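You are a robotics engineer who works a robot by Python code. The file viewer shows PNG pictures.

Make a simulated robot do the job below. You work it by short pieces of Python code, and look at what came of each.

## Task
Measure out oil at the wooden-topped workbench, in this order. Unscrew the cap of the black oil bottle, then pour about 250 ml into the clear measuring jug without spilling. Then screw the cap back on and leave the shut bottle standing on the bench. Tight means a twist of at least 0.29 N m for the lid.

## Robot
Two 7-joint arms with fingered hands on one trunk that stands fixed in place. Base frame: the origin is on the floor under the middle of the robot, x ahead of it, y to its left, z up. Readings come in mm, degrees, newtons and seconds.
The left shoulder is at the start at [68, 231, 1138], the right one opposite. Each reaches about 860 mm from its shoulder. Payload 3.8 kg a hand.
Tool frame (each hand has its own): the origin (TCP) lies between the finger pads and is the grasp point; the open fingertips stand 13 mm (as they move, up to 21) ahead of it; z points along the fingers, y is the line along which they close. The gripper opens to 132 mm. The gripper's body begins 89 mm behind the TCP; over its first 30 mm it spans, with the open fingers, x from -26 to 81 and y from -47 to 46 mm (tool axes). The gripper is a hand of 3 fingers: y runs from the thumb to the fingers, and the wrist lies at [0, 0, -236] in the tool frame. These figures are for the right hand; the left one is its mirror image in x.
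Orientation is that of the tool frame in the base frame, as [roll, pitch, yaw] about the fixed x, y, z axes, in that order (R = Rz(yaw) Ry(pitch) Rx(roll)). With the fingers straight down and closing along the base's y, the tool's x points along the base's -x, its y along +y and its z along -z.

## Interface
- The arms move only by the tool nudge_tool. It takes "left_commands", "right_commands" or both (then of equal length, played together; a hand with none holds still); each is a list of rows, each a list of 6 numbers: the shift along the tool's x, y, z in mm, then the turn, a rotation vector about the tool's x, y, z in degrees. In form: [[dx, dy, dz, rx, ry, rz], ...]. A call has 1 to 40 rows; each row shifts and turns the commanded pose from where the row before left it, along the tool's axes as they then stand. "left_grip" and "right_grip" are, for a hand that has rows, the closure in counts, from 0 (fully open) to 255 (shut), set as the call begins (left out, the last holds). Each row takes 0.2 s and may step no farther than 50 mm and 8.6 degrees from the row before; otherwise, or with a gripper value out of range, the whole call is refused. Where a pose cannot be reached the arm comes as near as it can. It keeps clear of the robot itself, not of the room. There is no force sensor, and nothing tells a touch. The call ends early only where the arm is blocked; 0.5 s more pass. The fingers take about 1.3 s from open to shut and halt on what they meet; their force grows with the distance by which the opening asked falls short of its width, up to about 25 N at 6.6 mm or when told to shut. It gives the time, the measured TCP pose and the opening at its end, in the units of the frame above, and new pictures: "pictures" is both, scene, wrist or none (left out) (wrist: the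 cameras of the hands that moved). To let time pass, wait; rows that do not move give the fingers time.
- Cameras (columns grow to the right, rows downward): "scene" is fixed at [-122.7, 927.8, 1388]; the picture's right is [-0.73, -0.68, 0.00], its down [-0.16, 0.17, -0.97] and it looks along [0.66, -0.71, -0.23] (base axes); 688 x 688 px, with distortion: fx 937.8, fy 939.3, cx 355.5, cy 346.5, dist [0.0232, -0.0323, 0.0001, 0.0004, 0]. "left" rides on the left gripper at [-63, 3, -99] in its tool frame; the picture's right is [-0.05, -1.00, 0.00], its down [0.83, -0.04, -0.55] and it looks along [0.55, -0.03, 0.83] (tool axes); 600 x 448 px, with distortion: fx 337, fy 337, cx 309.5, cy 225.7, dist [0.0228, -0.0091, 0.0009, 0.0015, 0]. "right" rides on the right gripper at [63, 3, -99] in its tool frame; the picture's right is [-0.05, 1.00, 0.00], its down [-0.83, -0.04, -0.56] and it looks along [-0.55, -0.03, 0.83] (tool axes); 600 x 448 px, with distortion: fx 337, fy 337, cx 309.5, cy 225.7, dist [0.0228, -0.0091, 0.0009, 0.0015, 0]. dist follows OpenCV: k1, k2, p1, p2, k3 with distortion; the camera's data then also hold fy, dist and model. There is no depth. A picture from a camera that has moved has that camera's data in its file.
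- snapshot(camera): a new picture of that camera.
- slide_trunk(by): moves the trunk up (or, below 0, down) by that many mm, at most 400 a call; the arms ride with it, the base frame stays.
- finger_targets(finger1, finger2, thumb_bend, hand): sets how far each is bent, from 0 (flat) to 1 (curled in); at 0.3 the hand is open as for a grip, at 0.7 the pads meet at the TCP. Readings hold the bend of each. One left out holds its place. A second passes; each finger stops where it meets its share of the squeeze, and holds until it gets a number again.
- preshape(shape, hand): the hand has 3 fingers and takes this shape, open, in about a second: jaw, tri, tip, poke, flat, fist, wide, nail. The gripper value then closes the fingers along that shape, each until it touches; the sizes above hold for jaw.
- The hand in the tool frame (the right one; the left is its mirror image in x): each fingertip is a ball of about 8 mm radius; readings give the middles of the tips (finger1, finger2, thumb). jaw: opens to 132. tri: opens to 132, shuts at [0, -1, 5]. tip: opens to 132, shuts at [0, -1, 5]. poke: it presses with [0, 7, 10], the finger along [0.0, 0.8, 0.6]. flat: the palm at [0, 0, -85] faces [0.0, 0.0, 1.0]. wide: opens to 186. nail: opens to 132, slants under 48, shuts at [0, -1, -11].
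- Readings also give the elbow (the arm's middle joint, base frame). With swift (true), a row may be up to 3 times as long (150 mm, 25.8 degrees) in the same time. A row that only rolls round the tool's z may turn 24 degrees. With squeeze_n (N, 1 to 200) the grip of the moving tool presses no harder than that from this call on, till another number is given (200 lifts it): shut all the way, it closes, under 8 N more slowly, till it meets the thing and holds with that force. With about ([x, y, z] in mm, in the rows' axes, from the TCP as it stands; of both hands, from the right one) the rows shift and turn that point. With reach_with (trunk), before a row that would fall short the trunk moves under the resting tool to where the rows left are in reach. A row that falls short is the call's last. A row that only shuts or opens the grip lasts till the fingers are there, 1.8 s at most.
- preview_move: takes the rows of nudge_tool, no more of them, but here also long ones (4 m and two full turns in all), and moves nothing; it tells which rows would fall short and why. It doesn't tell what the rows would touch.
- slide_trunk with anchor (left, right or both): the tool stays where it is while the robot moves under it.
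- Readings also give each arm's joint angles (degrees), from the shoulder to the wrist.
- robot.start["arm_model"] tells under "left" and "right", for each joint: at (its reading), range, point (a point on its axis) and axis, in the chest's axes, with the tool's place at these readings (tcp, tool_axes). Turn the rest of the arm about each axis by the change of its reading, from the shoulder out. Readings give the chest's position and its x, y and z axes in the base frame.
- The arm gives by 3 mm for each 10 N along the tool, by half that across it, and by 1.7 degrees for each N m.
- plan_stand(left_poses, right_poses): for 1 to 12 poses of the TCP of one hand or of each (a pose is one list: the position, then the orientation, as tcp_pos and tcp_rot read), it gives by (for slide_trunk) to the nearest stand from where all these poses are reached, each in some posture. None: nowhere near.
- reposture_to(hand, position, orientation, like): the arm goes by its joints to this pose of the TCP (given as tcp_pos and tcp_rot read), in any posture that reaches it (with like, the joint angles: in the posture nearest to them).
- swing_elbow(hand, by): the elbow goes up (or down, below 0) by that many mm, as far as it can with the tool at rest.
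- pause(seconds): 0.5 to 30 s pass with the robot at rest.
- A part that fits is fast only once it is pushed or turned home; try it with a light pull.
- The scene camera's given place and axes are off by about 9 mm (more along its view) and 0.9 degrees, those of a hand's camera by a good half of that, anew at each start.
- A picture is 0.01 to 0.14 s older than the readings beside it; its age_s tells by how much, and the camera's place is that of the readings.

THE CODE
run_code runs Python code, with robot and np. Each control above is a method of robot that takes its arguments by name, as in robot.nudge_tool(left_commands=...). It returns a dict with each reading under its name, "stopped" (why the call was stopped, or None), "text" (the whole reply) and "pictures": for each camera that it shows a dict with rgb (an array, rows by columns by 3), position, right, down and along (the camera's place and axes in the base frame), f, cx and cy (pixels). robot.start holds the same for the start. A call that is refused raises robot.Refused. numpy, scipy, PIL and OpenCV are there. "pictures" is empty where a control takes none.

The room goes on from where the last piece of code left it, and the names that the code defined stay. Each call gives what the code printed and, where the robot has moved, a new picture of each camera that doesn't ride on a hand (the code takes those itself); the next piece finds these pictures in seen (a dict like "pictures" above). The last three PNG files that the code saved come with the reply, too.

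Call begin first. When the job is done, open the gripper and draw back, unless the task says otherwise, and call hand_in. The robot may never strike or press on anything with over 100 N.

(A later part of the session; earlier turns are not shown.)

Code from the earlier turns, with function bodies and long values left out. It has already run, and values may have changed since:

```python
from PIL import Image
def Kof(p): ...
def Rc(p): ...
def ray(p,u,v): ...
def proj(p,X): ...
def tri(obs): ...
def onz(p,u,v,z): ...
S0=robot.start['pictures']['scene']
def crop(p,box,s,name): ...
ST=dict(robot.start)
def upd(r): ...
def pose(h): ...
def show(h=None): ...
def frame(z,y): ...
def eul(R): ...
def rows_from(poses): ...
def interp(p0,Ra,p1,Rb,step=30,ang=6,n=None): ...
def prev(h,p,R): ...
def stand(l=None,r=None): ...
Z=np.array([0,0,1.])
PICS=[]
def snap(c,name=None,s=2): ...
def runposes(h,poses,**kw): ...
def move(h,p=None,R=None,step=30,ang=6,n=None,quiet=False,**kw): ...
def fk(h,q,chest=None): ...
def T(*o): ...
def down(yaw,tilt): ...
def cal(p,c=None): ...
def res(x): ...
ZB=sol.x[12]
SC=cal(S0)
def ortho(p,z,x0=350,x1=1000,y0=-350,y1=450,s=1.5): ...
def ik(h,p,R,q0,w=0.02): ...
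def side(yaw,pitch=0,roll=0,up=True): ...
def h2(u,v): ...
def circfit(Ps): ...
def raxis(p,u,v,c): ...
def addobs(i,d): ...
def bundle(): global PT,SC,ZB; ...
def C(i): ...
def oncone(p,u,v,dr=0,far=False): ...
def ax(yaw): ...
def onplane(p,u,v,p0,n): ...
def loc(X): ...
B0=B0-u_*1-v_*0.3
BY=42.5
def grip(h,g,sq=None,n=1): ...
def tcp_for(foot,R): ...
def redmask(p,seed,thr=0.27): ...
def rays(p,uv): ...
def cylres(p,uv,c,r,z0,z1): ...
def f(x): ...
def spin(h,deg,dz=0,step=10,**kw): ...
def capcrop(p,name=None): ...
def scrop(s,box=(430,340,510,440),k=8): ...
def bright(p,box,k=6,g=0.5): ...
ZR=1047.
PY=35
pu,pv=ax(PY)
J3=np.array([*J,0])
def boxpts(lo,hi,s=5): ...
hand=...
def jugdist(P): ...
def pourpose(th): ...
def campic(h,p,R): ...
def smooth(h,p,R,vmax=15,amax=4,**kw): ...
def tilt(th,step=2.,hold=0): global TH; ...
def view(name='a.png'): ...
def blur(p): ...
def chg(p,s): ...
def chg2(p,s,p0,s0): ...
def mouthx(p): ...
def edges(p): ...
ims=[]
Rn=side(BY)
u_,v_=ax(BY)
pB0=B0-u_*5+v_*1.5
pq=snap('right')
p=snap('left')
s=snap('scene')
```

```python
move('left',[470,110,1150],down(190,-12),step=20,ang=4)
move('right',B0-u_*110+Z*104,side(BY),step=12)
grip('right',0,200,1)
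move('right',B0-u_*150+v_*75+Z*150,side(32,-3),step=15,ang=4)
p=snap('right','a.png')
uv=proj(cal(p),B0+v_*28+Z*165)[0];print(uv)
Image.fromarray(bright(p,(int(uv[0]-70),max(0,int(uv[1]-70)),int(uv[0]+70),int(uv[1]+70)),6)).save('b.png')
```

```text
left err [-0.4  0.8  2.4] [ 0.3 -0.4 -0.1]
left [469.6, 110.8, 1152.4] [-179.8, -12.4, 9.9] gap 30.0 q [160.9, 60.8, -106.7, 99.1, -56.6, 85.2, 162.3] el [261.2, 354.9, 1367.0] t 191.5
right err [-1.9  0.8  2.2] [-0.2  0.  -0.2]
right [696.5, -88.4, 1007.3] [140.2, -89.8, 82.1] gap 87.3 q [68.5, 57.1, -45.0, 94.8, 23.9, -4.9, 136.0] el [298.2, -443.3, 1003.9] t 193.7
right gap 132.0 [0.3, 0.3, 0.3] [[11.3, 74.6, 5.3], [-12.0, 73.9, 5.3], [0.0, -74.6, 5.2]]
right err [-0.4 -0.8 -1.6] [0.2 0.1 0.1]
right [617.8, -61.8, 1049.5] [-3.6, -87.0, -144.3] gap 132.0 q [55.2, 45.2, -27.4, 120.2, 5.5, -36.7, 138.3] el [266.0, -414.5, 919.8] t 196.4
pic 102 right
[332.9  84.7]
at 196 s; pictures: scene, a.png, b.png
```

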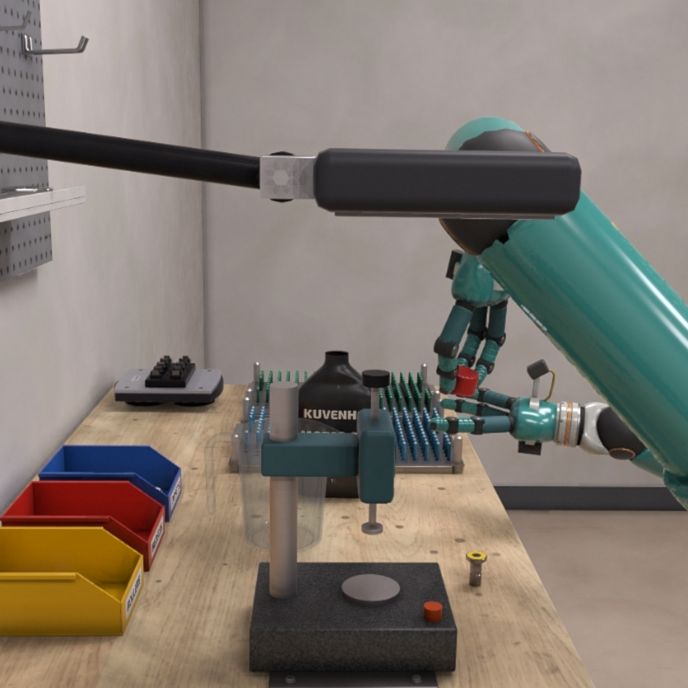

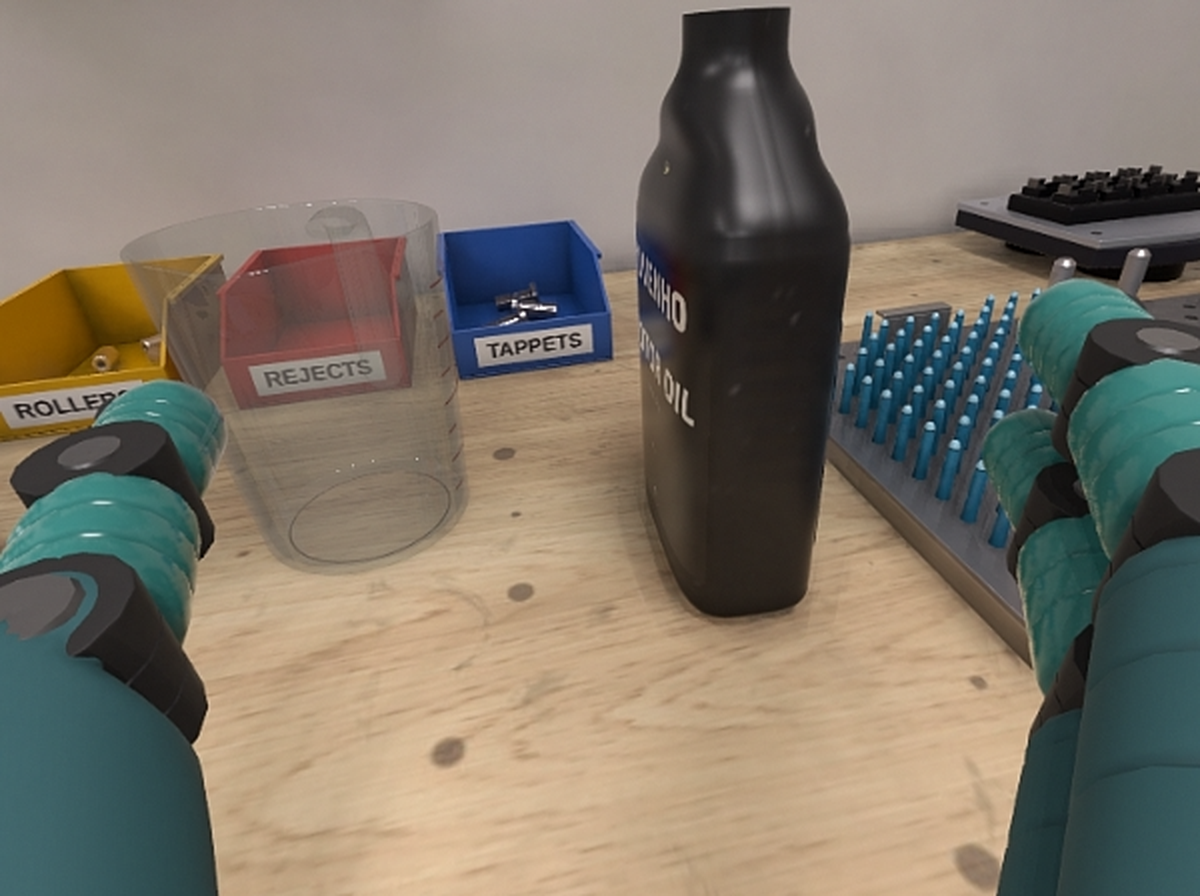

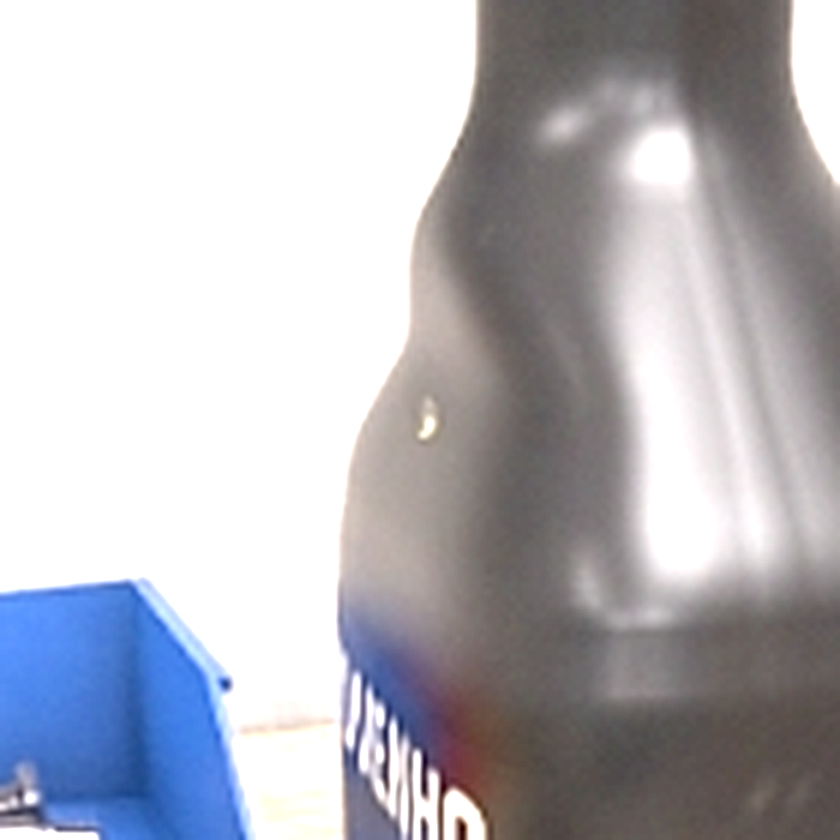

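```python
s=PICS[101]
M,e=tri([(SC,230+(534.5+.5)/5-.5,330+(116+.5)/5-.5),(cal(p),*h2(736.5,11))]);print(M,e)
move('right',B0-u_*130+Z*100,side(BY),step=20)
pp=snap('right','a.png')
def loc(X): return np.round([(X-B0)@u_,(X-B0)@v_,X[2]-ZB],1)
print(loc(M))
g=pp['rgb'].astype(float).mean(2)
for row in (60,120,180,240,270):
    i=np.where(g[row,235:375]<62)[0]+235;print(row,i.min(),i.max(),[loc(onplane(cal(pp),x,row,B0-u_*35,u_)) for x in(i.min()-.5,i.max()+.5)])
```

```text
[ 775.4  -11.8 1111.1] [0.3, 0.3]
right err [ 0.7 -0.7  0. ] [ 0.2 -0.  -0.1]
right [684.3, -103.4, 1001.1] [-42.9, -89.8, -94.7] gap 132.0 q [65.0, 58.8, -42.4, 97.6, 24.3, -4.8, 135.1] el [281.2, -456.3, 995.9] t 197.8
pic 103 right
[ -0.9   5.1 210. ]
60 236 344 [array([-35. ,  31.9, 134.6]), array([-35. , -22.4, 132.3])]
120 242 344 [array([-35. ,  33.5, 105.1]), array([-35. , -22.9, 102.6])]
180 254 343 [array([-35. ,  31.8,  68.8]), array([-35. , -22.9,  66.3])]
240 265 340 [array([-35. ,  30.4,  23.5]), array([-35. , -21.5,  21. ])]
270 268 339 [array([-35. ,  31.3,  -3.5]), array([-35., -21.,  -6.])]
at 198 s; pictures: scene, a.png
```

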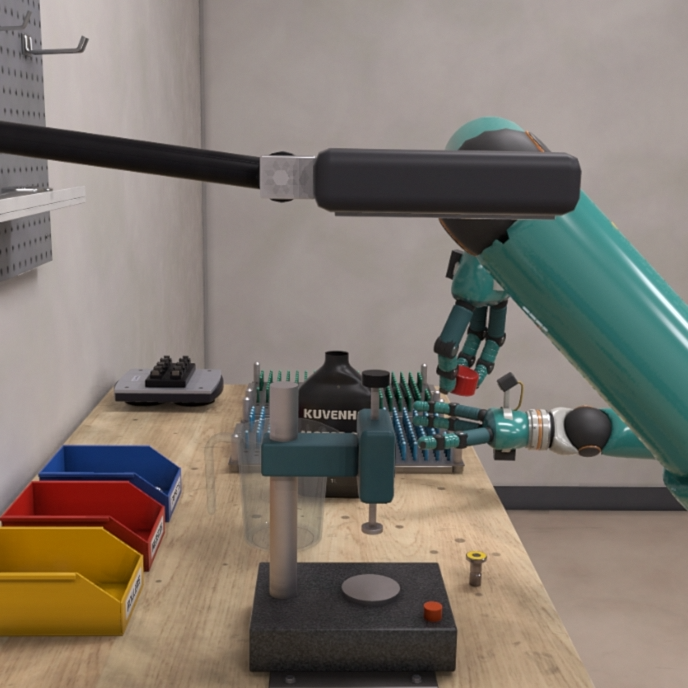

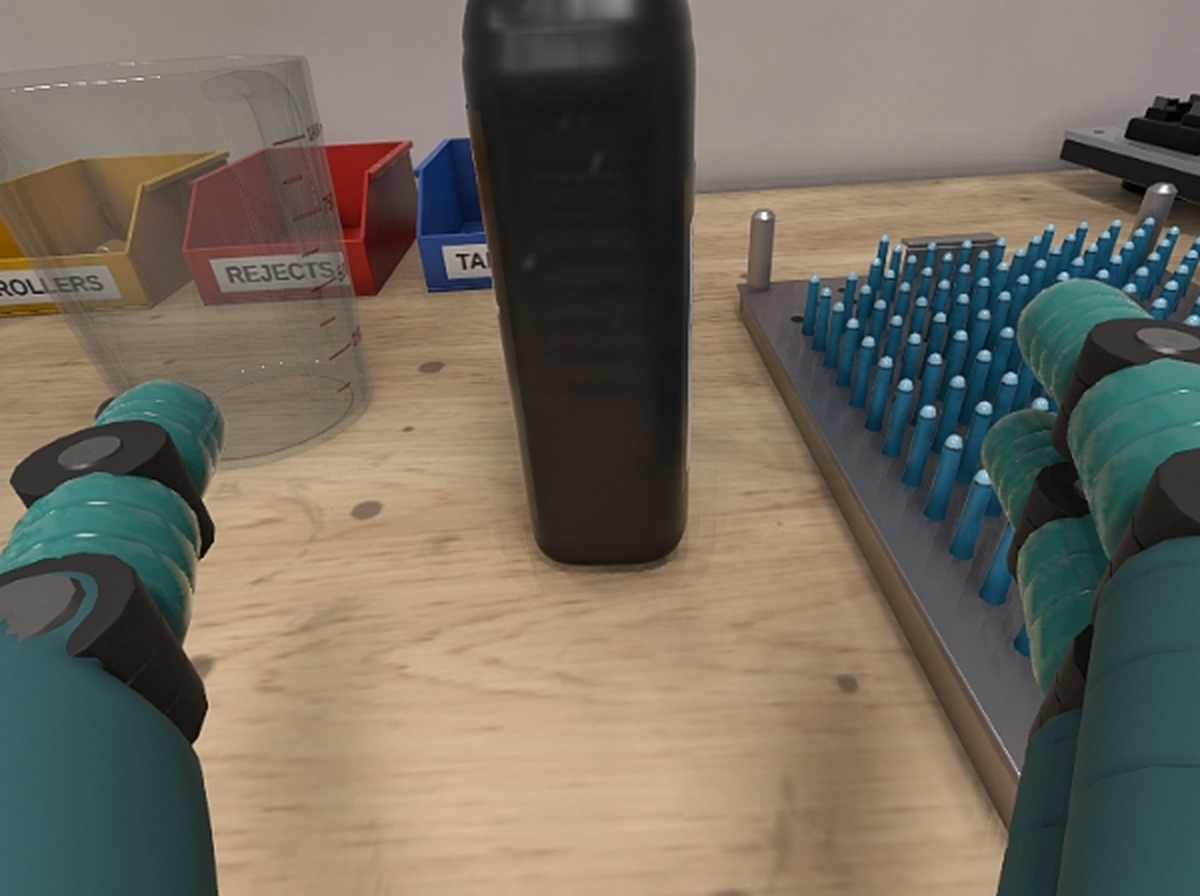

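```python
B1=B0-u_*1+v_*5
grip('right',70,200,1)
move('right',B1-u_*90+Z*80,side(BY),step=12)
move('right',B1-u_*5+Z*80,side(BY),step=12)
grip('right',255,6,1); grip('right',255,6,2); grip('right',255,200,3);show('right')
G1=pose('right');print(G1[1].inv().apply(B1+Z*209-G1[0]))
RG=snap('right','a.png');s=snap('scene');crop(s,(280,330,440,510),5,'b.png')
```

```text
right gap 97.2 [0.41, 0.41, 0.41] [[12.2, 56.4, 6.1], [-12.4, 56.2, 6.0], [0.2, -56.5, 3.7]]
right err [-1.4  1.3 -0.8] [-0.1 -0.1  0.2]
right [707.6, -71.4, 980.3] [89.9, -89.9, 132.8] gap 97.3 q [68.5, 52.1, -45.6, 89.7, 23.3, -3.1, 133.0] el [303.9, -421.2, 976.9] t 200.6
right err [ 0.4 -1.3  0.2] [0.  0.1 0.1]
right [772.1, -16.6, 981.3] [-131.1, -89.9, -6.3] gap 97.3 q [81.7, 41.3, -54.9, 69.0, 25.8, 2.6, 133.0] el [359.3, -352.3, 1003.2] t 202.7
right gap 53.7 [0.54, 0.54, 0.53] [[12.5, 34.2, 5.3], [-11.8, 34.2, 4.8], [-0.1, -36.1, 4.1]]
right gap 53.1 [0.54, 0.54, 0.54] [[12.5, 34.2, 5.3], [-11.8, 34.2, 4.8], [-0.1, -36.1, 4.1]]
right gap 51.3 [0.55, 0.55, 0.54] [[12.3, 33.0, 4.8], [-12.5, 32.9, 5.6], [0.2, -34.9, 4.3]]
right [772.6, -16.3, 981.0] [163.8, -89.9, 59.1] gap 51.3 q [81.7, 41.2, -54.9, 68.9, 25.8, 2.5, 133.0] el [356.5, -350.3, 1001.9] t 206.8
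[129.1  -1.3   4.8]
pic 104 right
pic 105 scene
at 207 s; pictures: scene, a.png, b.png
```

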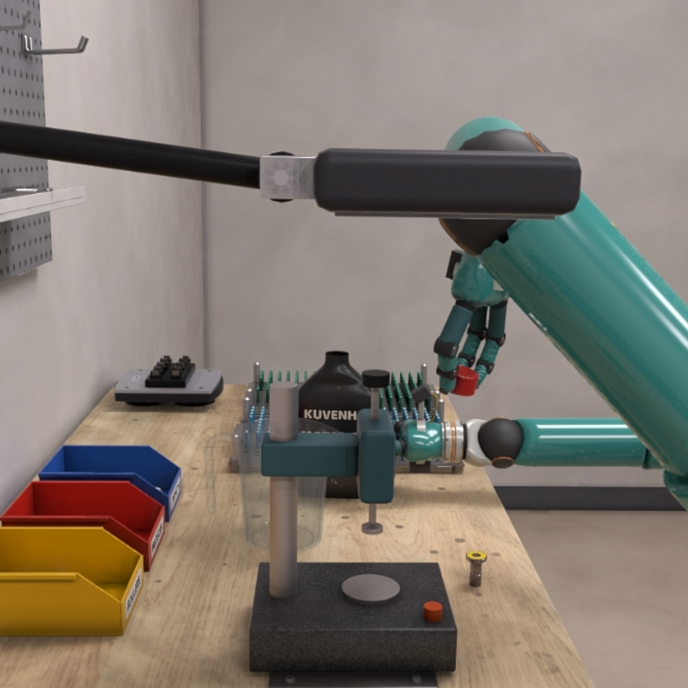

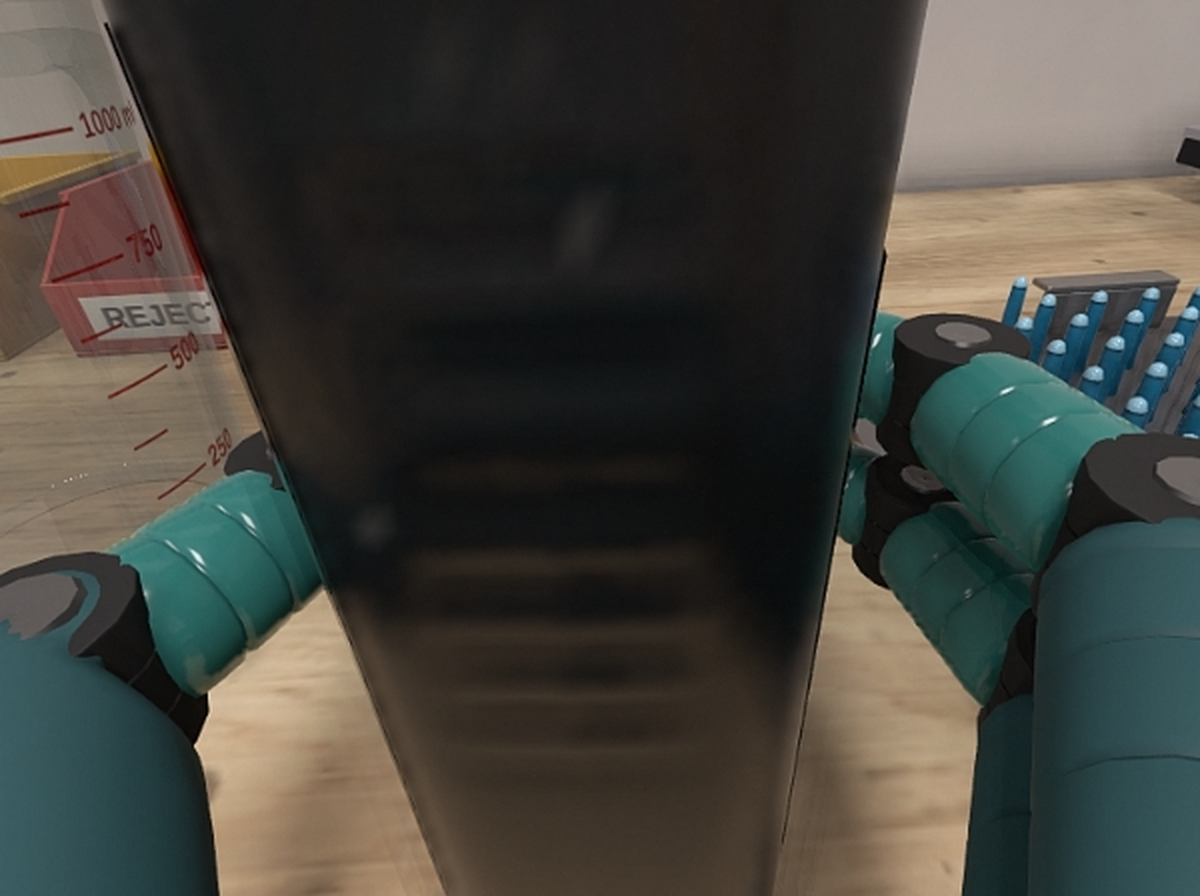

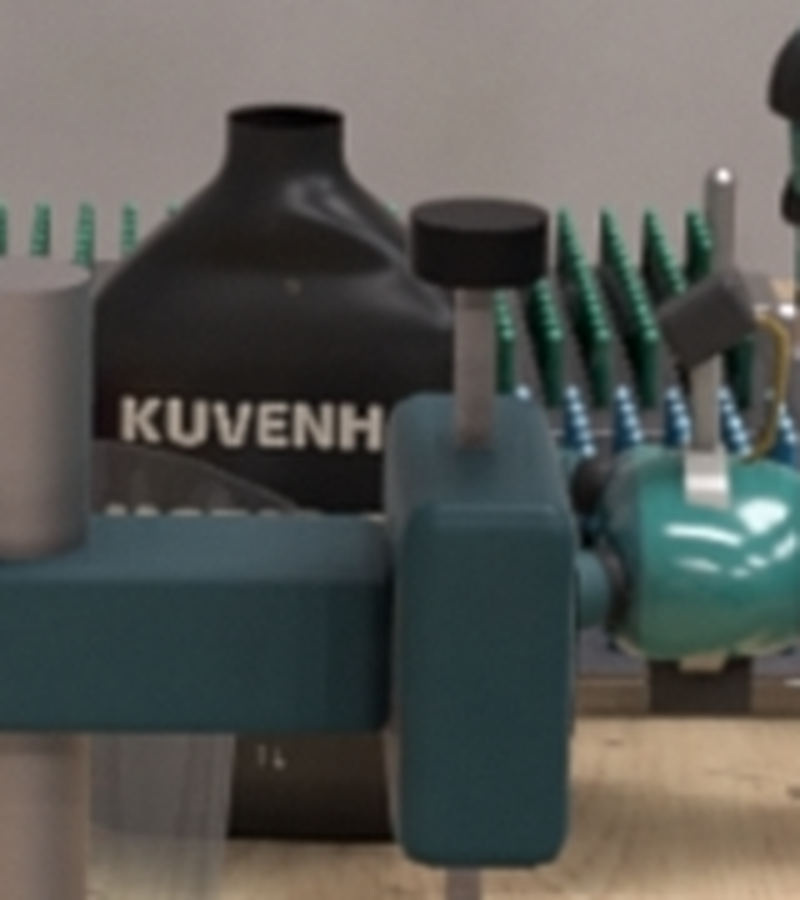

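```python
BinR=np.array([-80.,-1.3,4.8]);MOUTH=BinR+[209,0,0];LIP=MOUTH+[0,-17,0]
bot=np.vstack([boxpts([-100,-28,-48],[68,31,58]),boxpts([68,-22,-30],[88,25,40]),boxpts([88,-16,-12],[110,19,22])])+[20,-2.8,0]
def pourpose(th):
    back=np.interp(th,[0,30,50,65,73,100],[140,92,50,16,4,6])
    H=np.interp(th,[0,30,50,65,73,80,90,110],[105,98,74,55,45,36,29,28])
    R=side(PY,0,th);lip=J3-pv*back+Z*(ZR+H);return lip-R.apply(LIP),R
q=ST['right_joint angles']
for th in [0,15,30,40,50,57,65,70,73,80,85,90,95]:
    p,R=pourpose(th);Pb=p+R.apply(bot);q,e,el=ik('right',p,R,q)
    print(th,p,'bottle',jugdist(Pb).round(0),'hand',jugdist(p+R.apply(hand)).round(0),'low',Pb[:,2].min().round(0),round(e,1))
```

```text
0 [ 795.4   21.6 1023. ] bottle 68.0 hand 36.0 low 943.0 0.0
15 [ 800.4   14.4 1028.6] bottle 68.0 hand 44.0 low 943.0 0.0
30 [ 803.4   10.1 1042.4] bottle 65.0 hand 53.0 low 958.0 0.0
40 [ 800.9   13.7 1045.9] bottle 51.0 hand 53.0 low 965.0 0.0
50 [ 796.7   19.7 1052.1] bottle 38.0 hand 53.0 low 977.0 0.0
57 [ 791.9   26.5 1057.2] bottle 28.0 hand 51.0 low 988.0 0.0
65 [ 785.2   36.  1064.1] bottle 19.0 hand 46.0 low 1002.0 0.0
70 [ 782.6   39.9 1068.8] bottle 16.0 hand 47.0 low 1013.0 0.0
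73 [ 780.7   42.5 1071.8] bottle 14.0 hand 45.0 low 1019.0 0.0
80 [ 781.8   40.9 1078.6] bottle 13.0 hand 43.0 low 1034.0 0.0
85 [ 782.    40.7 1086.5] bottle 15.0 hand 44.0 low 1049.0 0.0
90 [ 781.6   41.3 1094.3] bottle 16.0 hand 44.0 low 1064.0 0.0
95 [ 780.6   42.7 1105.2] bottle 20.0 hand 47.0 low 1067.0 0.0
at 207 s; pictures: none, as the robot has not moved
```

```python
pin2,e=tri([(C(10),*h2(776,230)),(C(9),*h2(753,337)),(C(18),*h2(626,722)),(C(6),*h2(529,272))]);print(pin2,e)
dm=min(np.linalg.norm((pourpose(t)[0]+pourpose(t)[1].apply(np.vstack([bot,hand])))-pin2,axis=1).min() for t in range(0,60,5));print(dm)
assert dm>25
smooth('right',G1[0]+Z*42,side(BY),10)
smooth('right',*pourpose(0),10);TH=0.
LV=(np.array([505,70,1055.]),down(198,-12.5))
move('left',*LV,step=20)
tilt(60,2.5);tilt(74,1.2,3)
pE,sE=view('a.png');t0=ST['time_s'];upd(robot.pause(seconds=0.5));print('clock ran',ST['time_s']-t0-0.5);r1=snap('right')
Image.fromarray(np.hstack([bright(RG,(0,0,600,448),1),bright(r1,(0,0,600,448),1)])).save('b.png')
```

```text
[948.6  31.3 958.7] [1.0, 0.3, 1.4, 2.0]
75.12279720323886
right err [ 1.3  0.1 -0.2] [ 0.2 -0.2 -0.5]
right [773.9, -16.2, 1022.8] [0.4, -89.7, -138.4] gap 51.1 q [85.0, 43.9, -55.2, 72.4, 28.1, -1.4, 134.1] el [358.8, -357.9, 1023.9] t 208.7
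right err [-1.   0.6 -0.1] [-0.1  0.2  0.1]
right [794.4, 22.2, 1022.9] [-171.7, -89.8, 26.8] gap 51.1 q [83.4, 31.7, -44.3, 67.6, 16.5, -12.2, 133.1] el [368.9, -299.6, 991.4] t 210.4
left err [-0.7 -0.6 -0.6] [-0.2  0.1  0.1]
left [504.3, 69.4, 1054.4] [179.8, -12.3, 18.1] gap 30.7 q [157.3, 49.1, -117.5, 98.4, -57.5, 69.5, 172.7] el [291.5, 295.8, 1361.7] t 212.2
cmd 60.00 meas 59.80 lip u,v,H [ -0.8 -27.   61.7] gap 50.8 t 217.4
cmd 74.00 meas 73.70 lip u,v,H [-1.2 -3.7 44.4] gap 50.6 t 220.5
pic 106 left
pic 107 scene
clock ran 0.0
pic 108 right
at 221 s; pictures: scene, a.png, b.png
```

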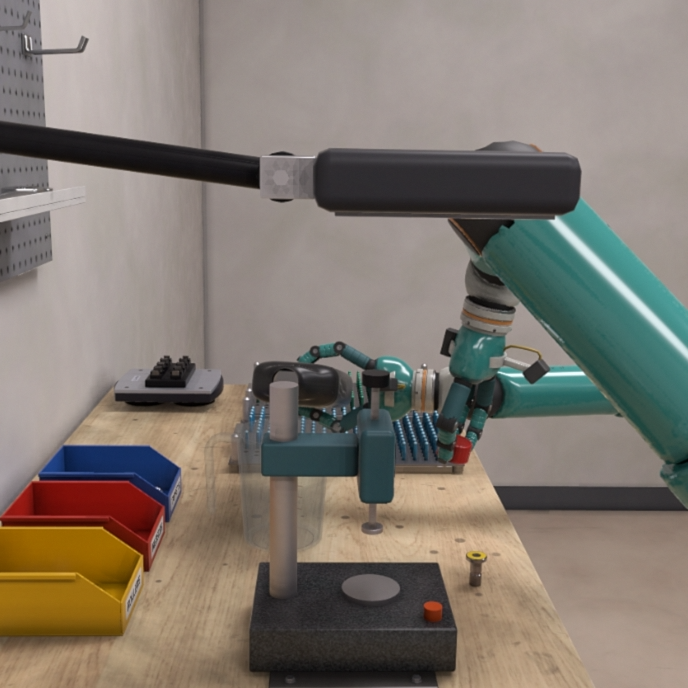

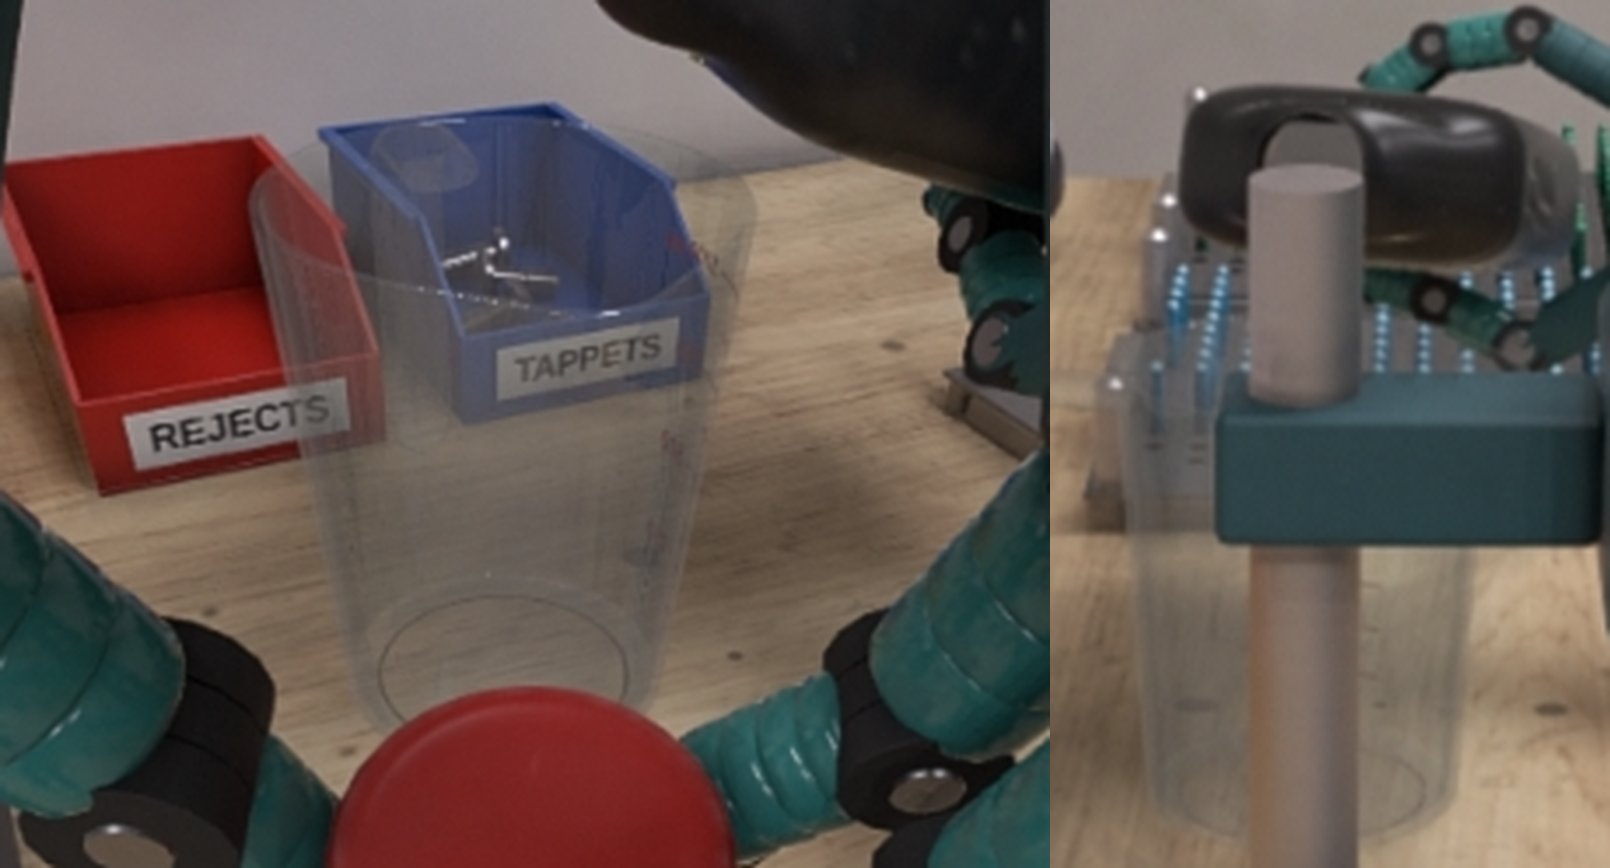

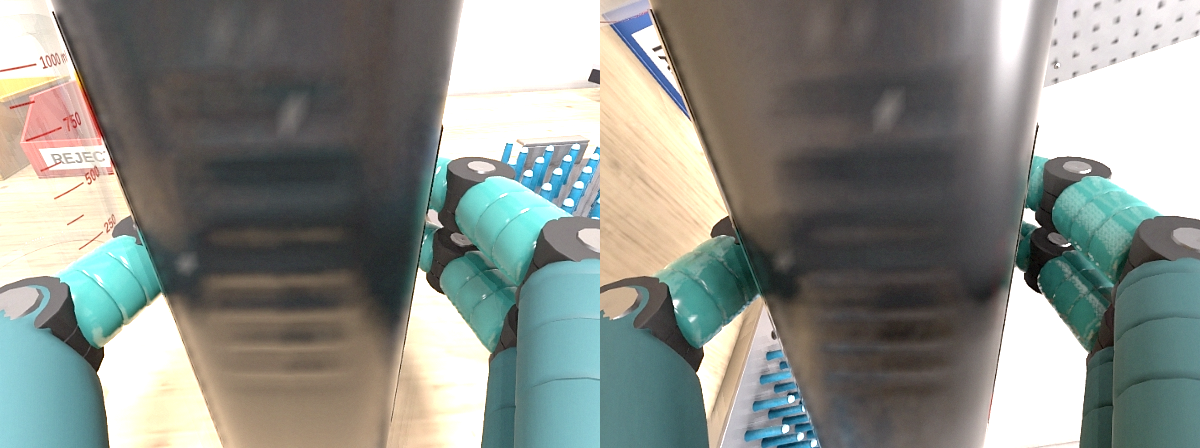

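```python
move('left',[507,70,1058],down(198,-15.5),step=10,ang=2)
pE,sE=view('a.png')
def sheet(ps,name,box=(220,240,400,448),k=2.2):
    ims=[np.array(Image.fromarray(q['rgb']).crop(box).rotate(180).resize((int((box[2]-box[0])*k),int((box[3]-box[1])*k)),Image.LANCZOS)) for q in ps]
    while len(ims)%4: ims.append(ims[0]*0)
    Image.fromarray(np.vstack([np.hstack(ims[i:i+4]) for i in range(0,len(ims),4)])).save(name)
tilt(80,1.5);fr=[]
for i in range(3):
    fr.append(snap('left'))
upd(robot.nudge_tool(right_commands=[[0]*6]));print(ST['time_s']);fr.append(snap('left'))
tilt(71,2.5,3)
sheet(fr,'b.png');view('a.png');t0=ST['time_s'];upd(robot.pause(seconds=0.5));print('clock ran',ST['time_s']-t0-0.5)
```

```text
left err [ 0.4 -0.1  2. ] [ 0.2  0.3 -0.1]
left [507.4, 69.9, 1060.0] [-179.7, -15.3, 17.8] gap 30.7 q [162.6, 46.5, -123.9, 99.6, -55.7, 65.2, 172.2] el [277.9, 279.9, 1376.1] t 221.9
pic 109 left
pic 110 scene
cmd 80.00 meas 79.70 lip u,v,H [-1.4 -3.7 38.4] gap 51.1 t 223.7
pic 111 left
pic 112 left
pic 113 left
225.9
pic 114 left
cmd 71.00 meas 70.70 lip u,v,H [-1.  -7.4 48.4] gap 50.9 t 228.4
pic 115 left
pic 116 scene
clock ran 0.799999999999983
at 230 s; pictures: scene, b.png, a.png
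```

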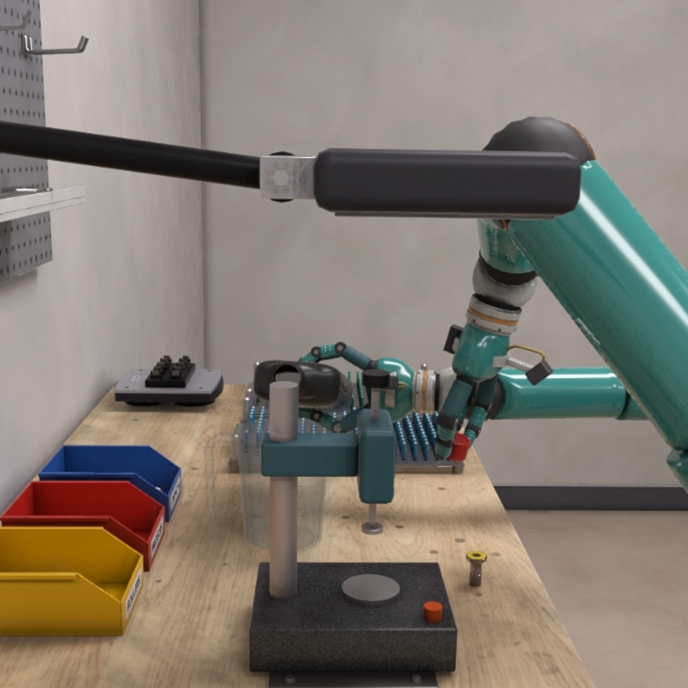

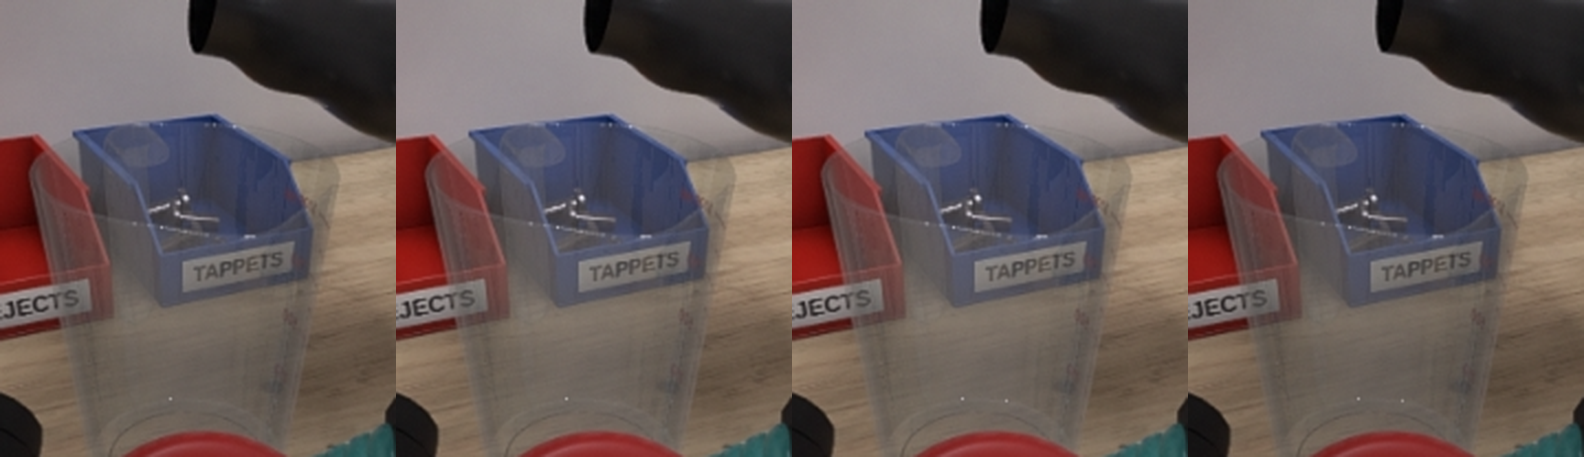

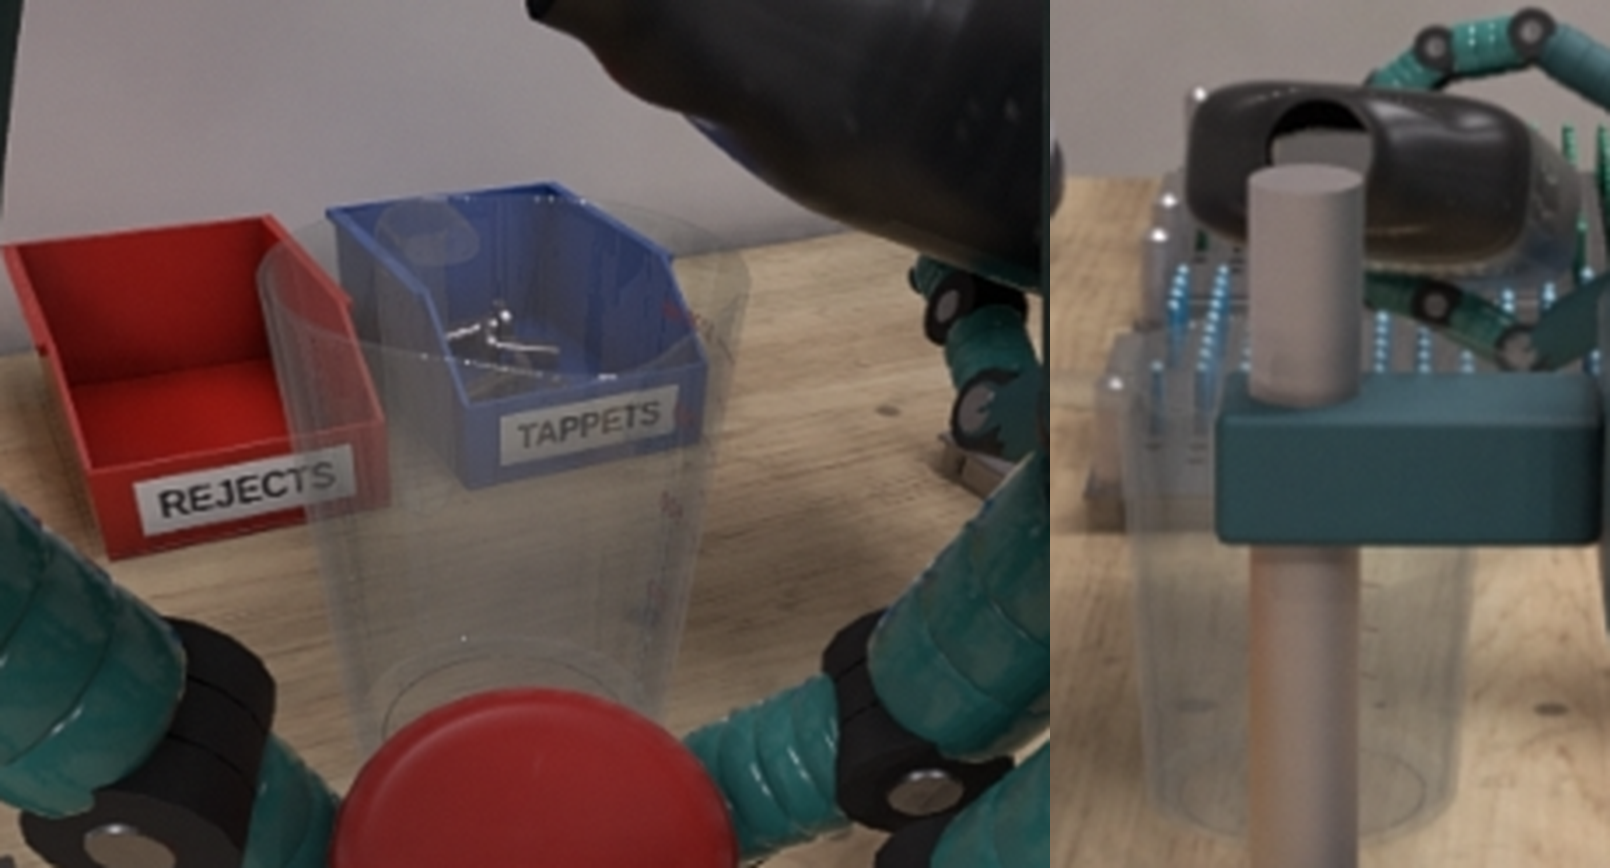

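```python
def pulse(th,n,back=72,name='b.png'):
    tilt(th,2.0);fr=[];t1=ST['time_s']
    for i in range(n): fr.append(snap('left'))
    r=tilt(back,3.0,3)
    sheet(fr[-8:],name);upd(robot.pause(seconds=1.5));p,s=view('a.png');t0=ST['time_s'];upd(robot.pause(seconds=0.5));print('clock ran',ST['time_s']-t0-0.5);return p,s
p,s=pulse(84,4)
```

```text
cmd 84.00 meas 83.90 lip u,v,H [-1.5 -5.  34.3] gap 51.0 t 231.6
pic 117 left
pic 118 left
pic 119 left
pic 120 left
cmd 72.00 meas 72.00 lip u,v,H [-0.7 -4.4 47.6] gap 51.5 t 235.7
pic 121 left
pic 122 scene
clock ran 0.0
at 238 s; pictures: scene, b.png, a.png
```

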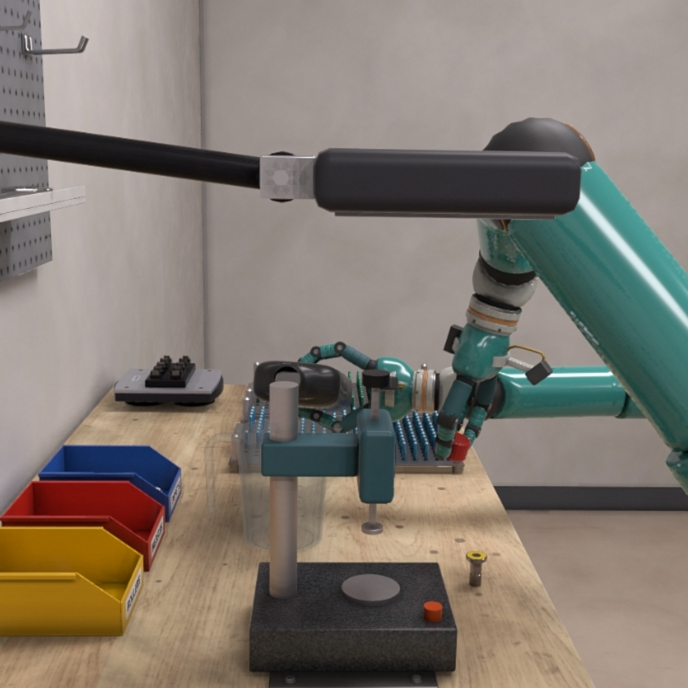

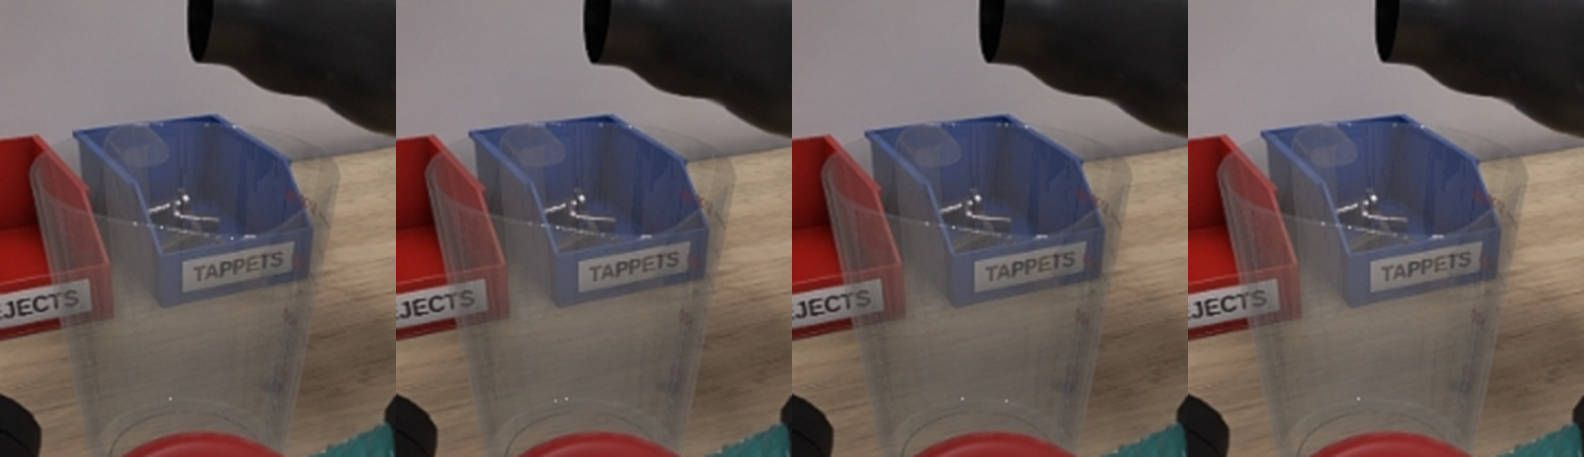

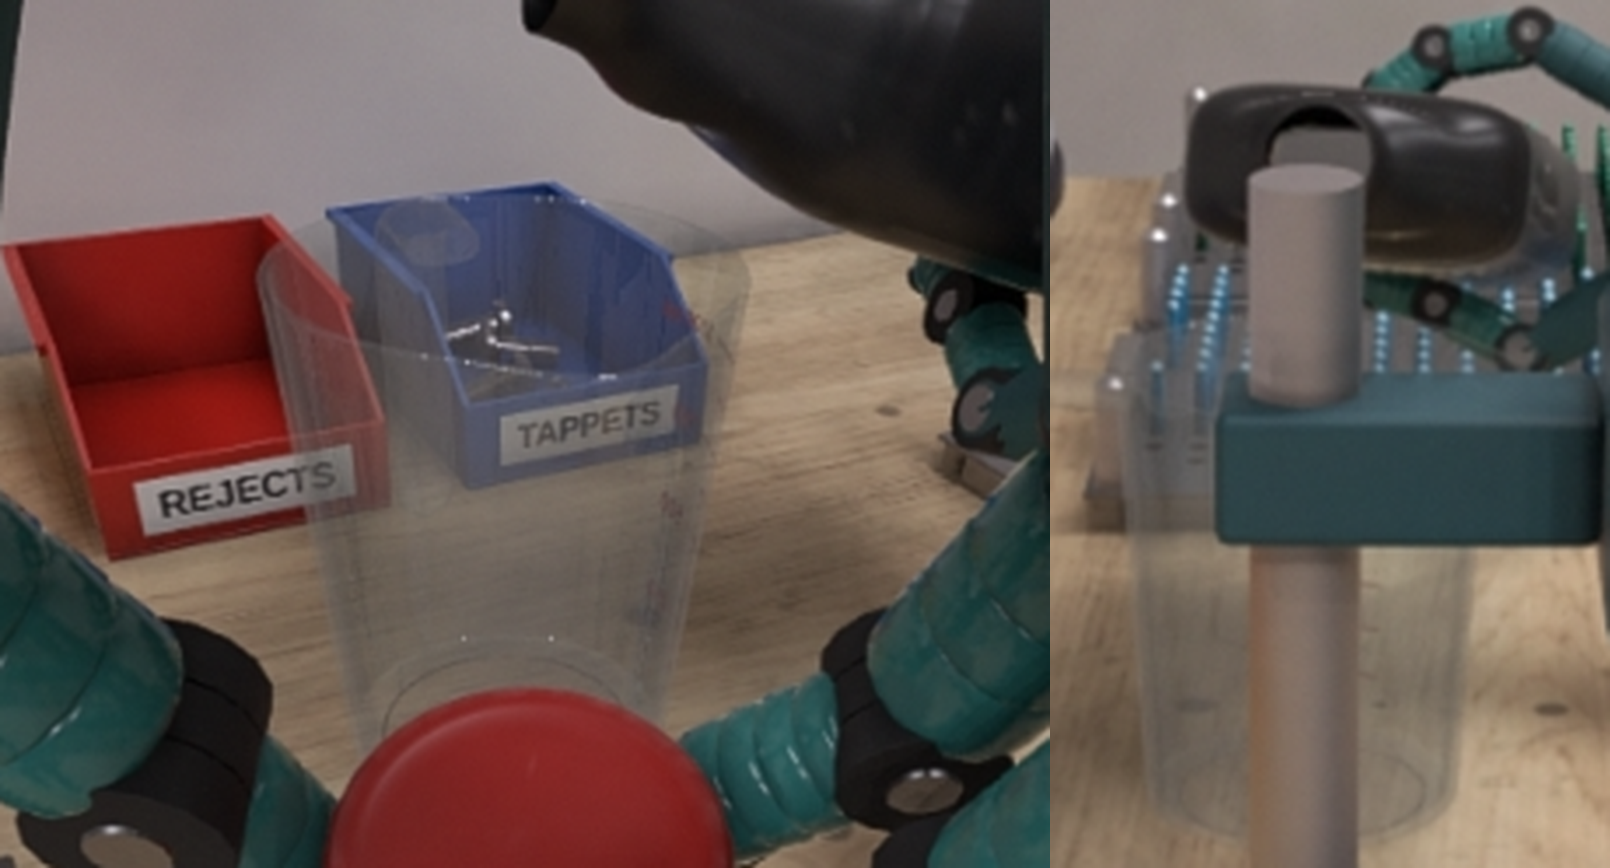

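```python
p,s=pulse(87.5,4,76)
```

```text
cmd 87.50 meas 87.40 lip u,v,H [-0.4 -4.9 32. ] gap 51.5 t 240.5
pic 123 left
pic 124 left
pic 125 left
pic 126 left
cmd 76.00 meas 76.10 lip u,v,H [-0.9 -3.8 41.8] gap 51.5 t 244.4
pic 127 left
pic 128 scene
clock ran 0.0
at 247 s; pictures: scene, b.png, a.png
```

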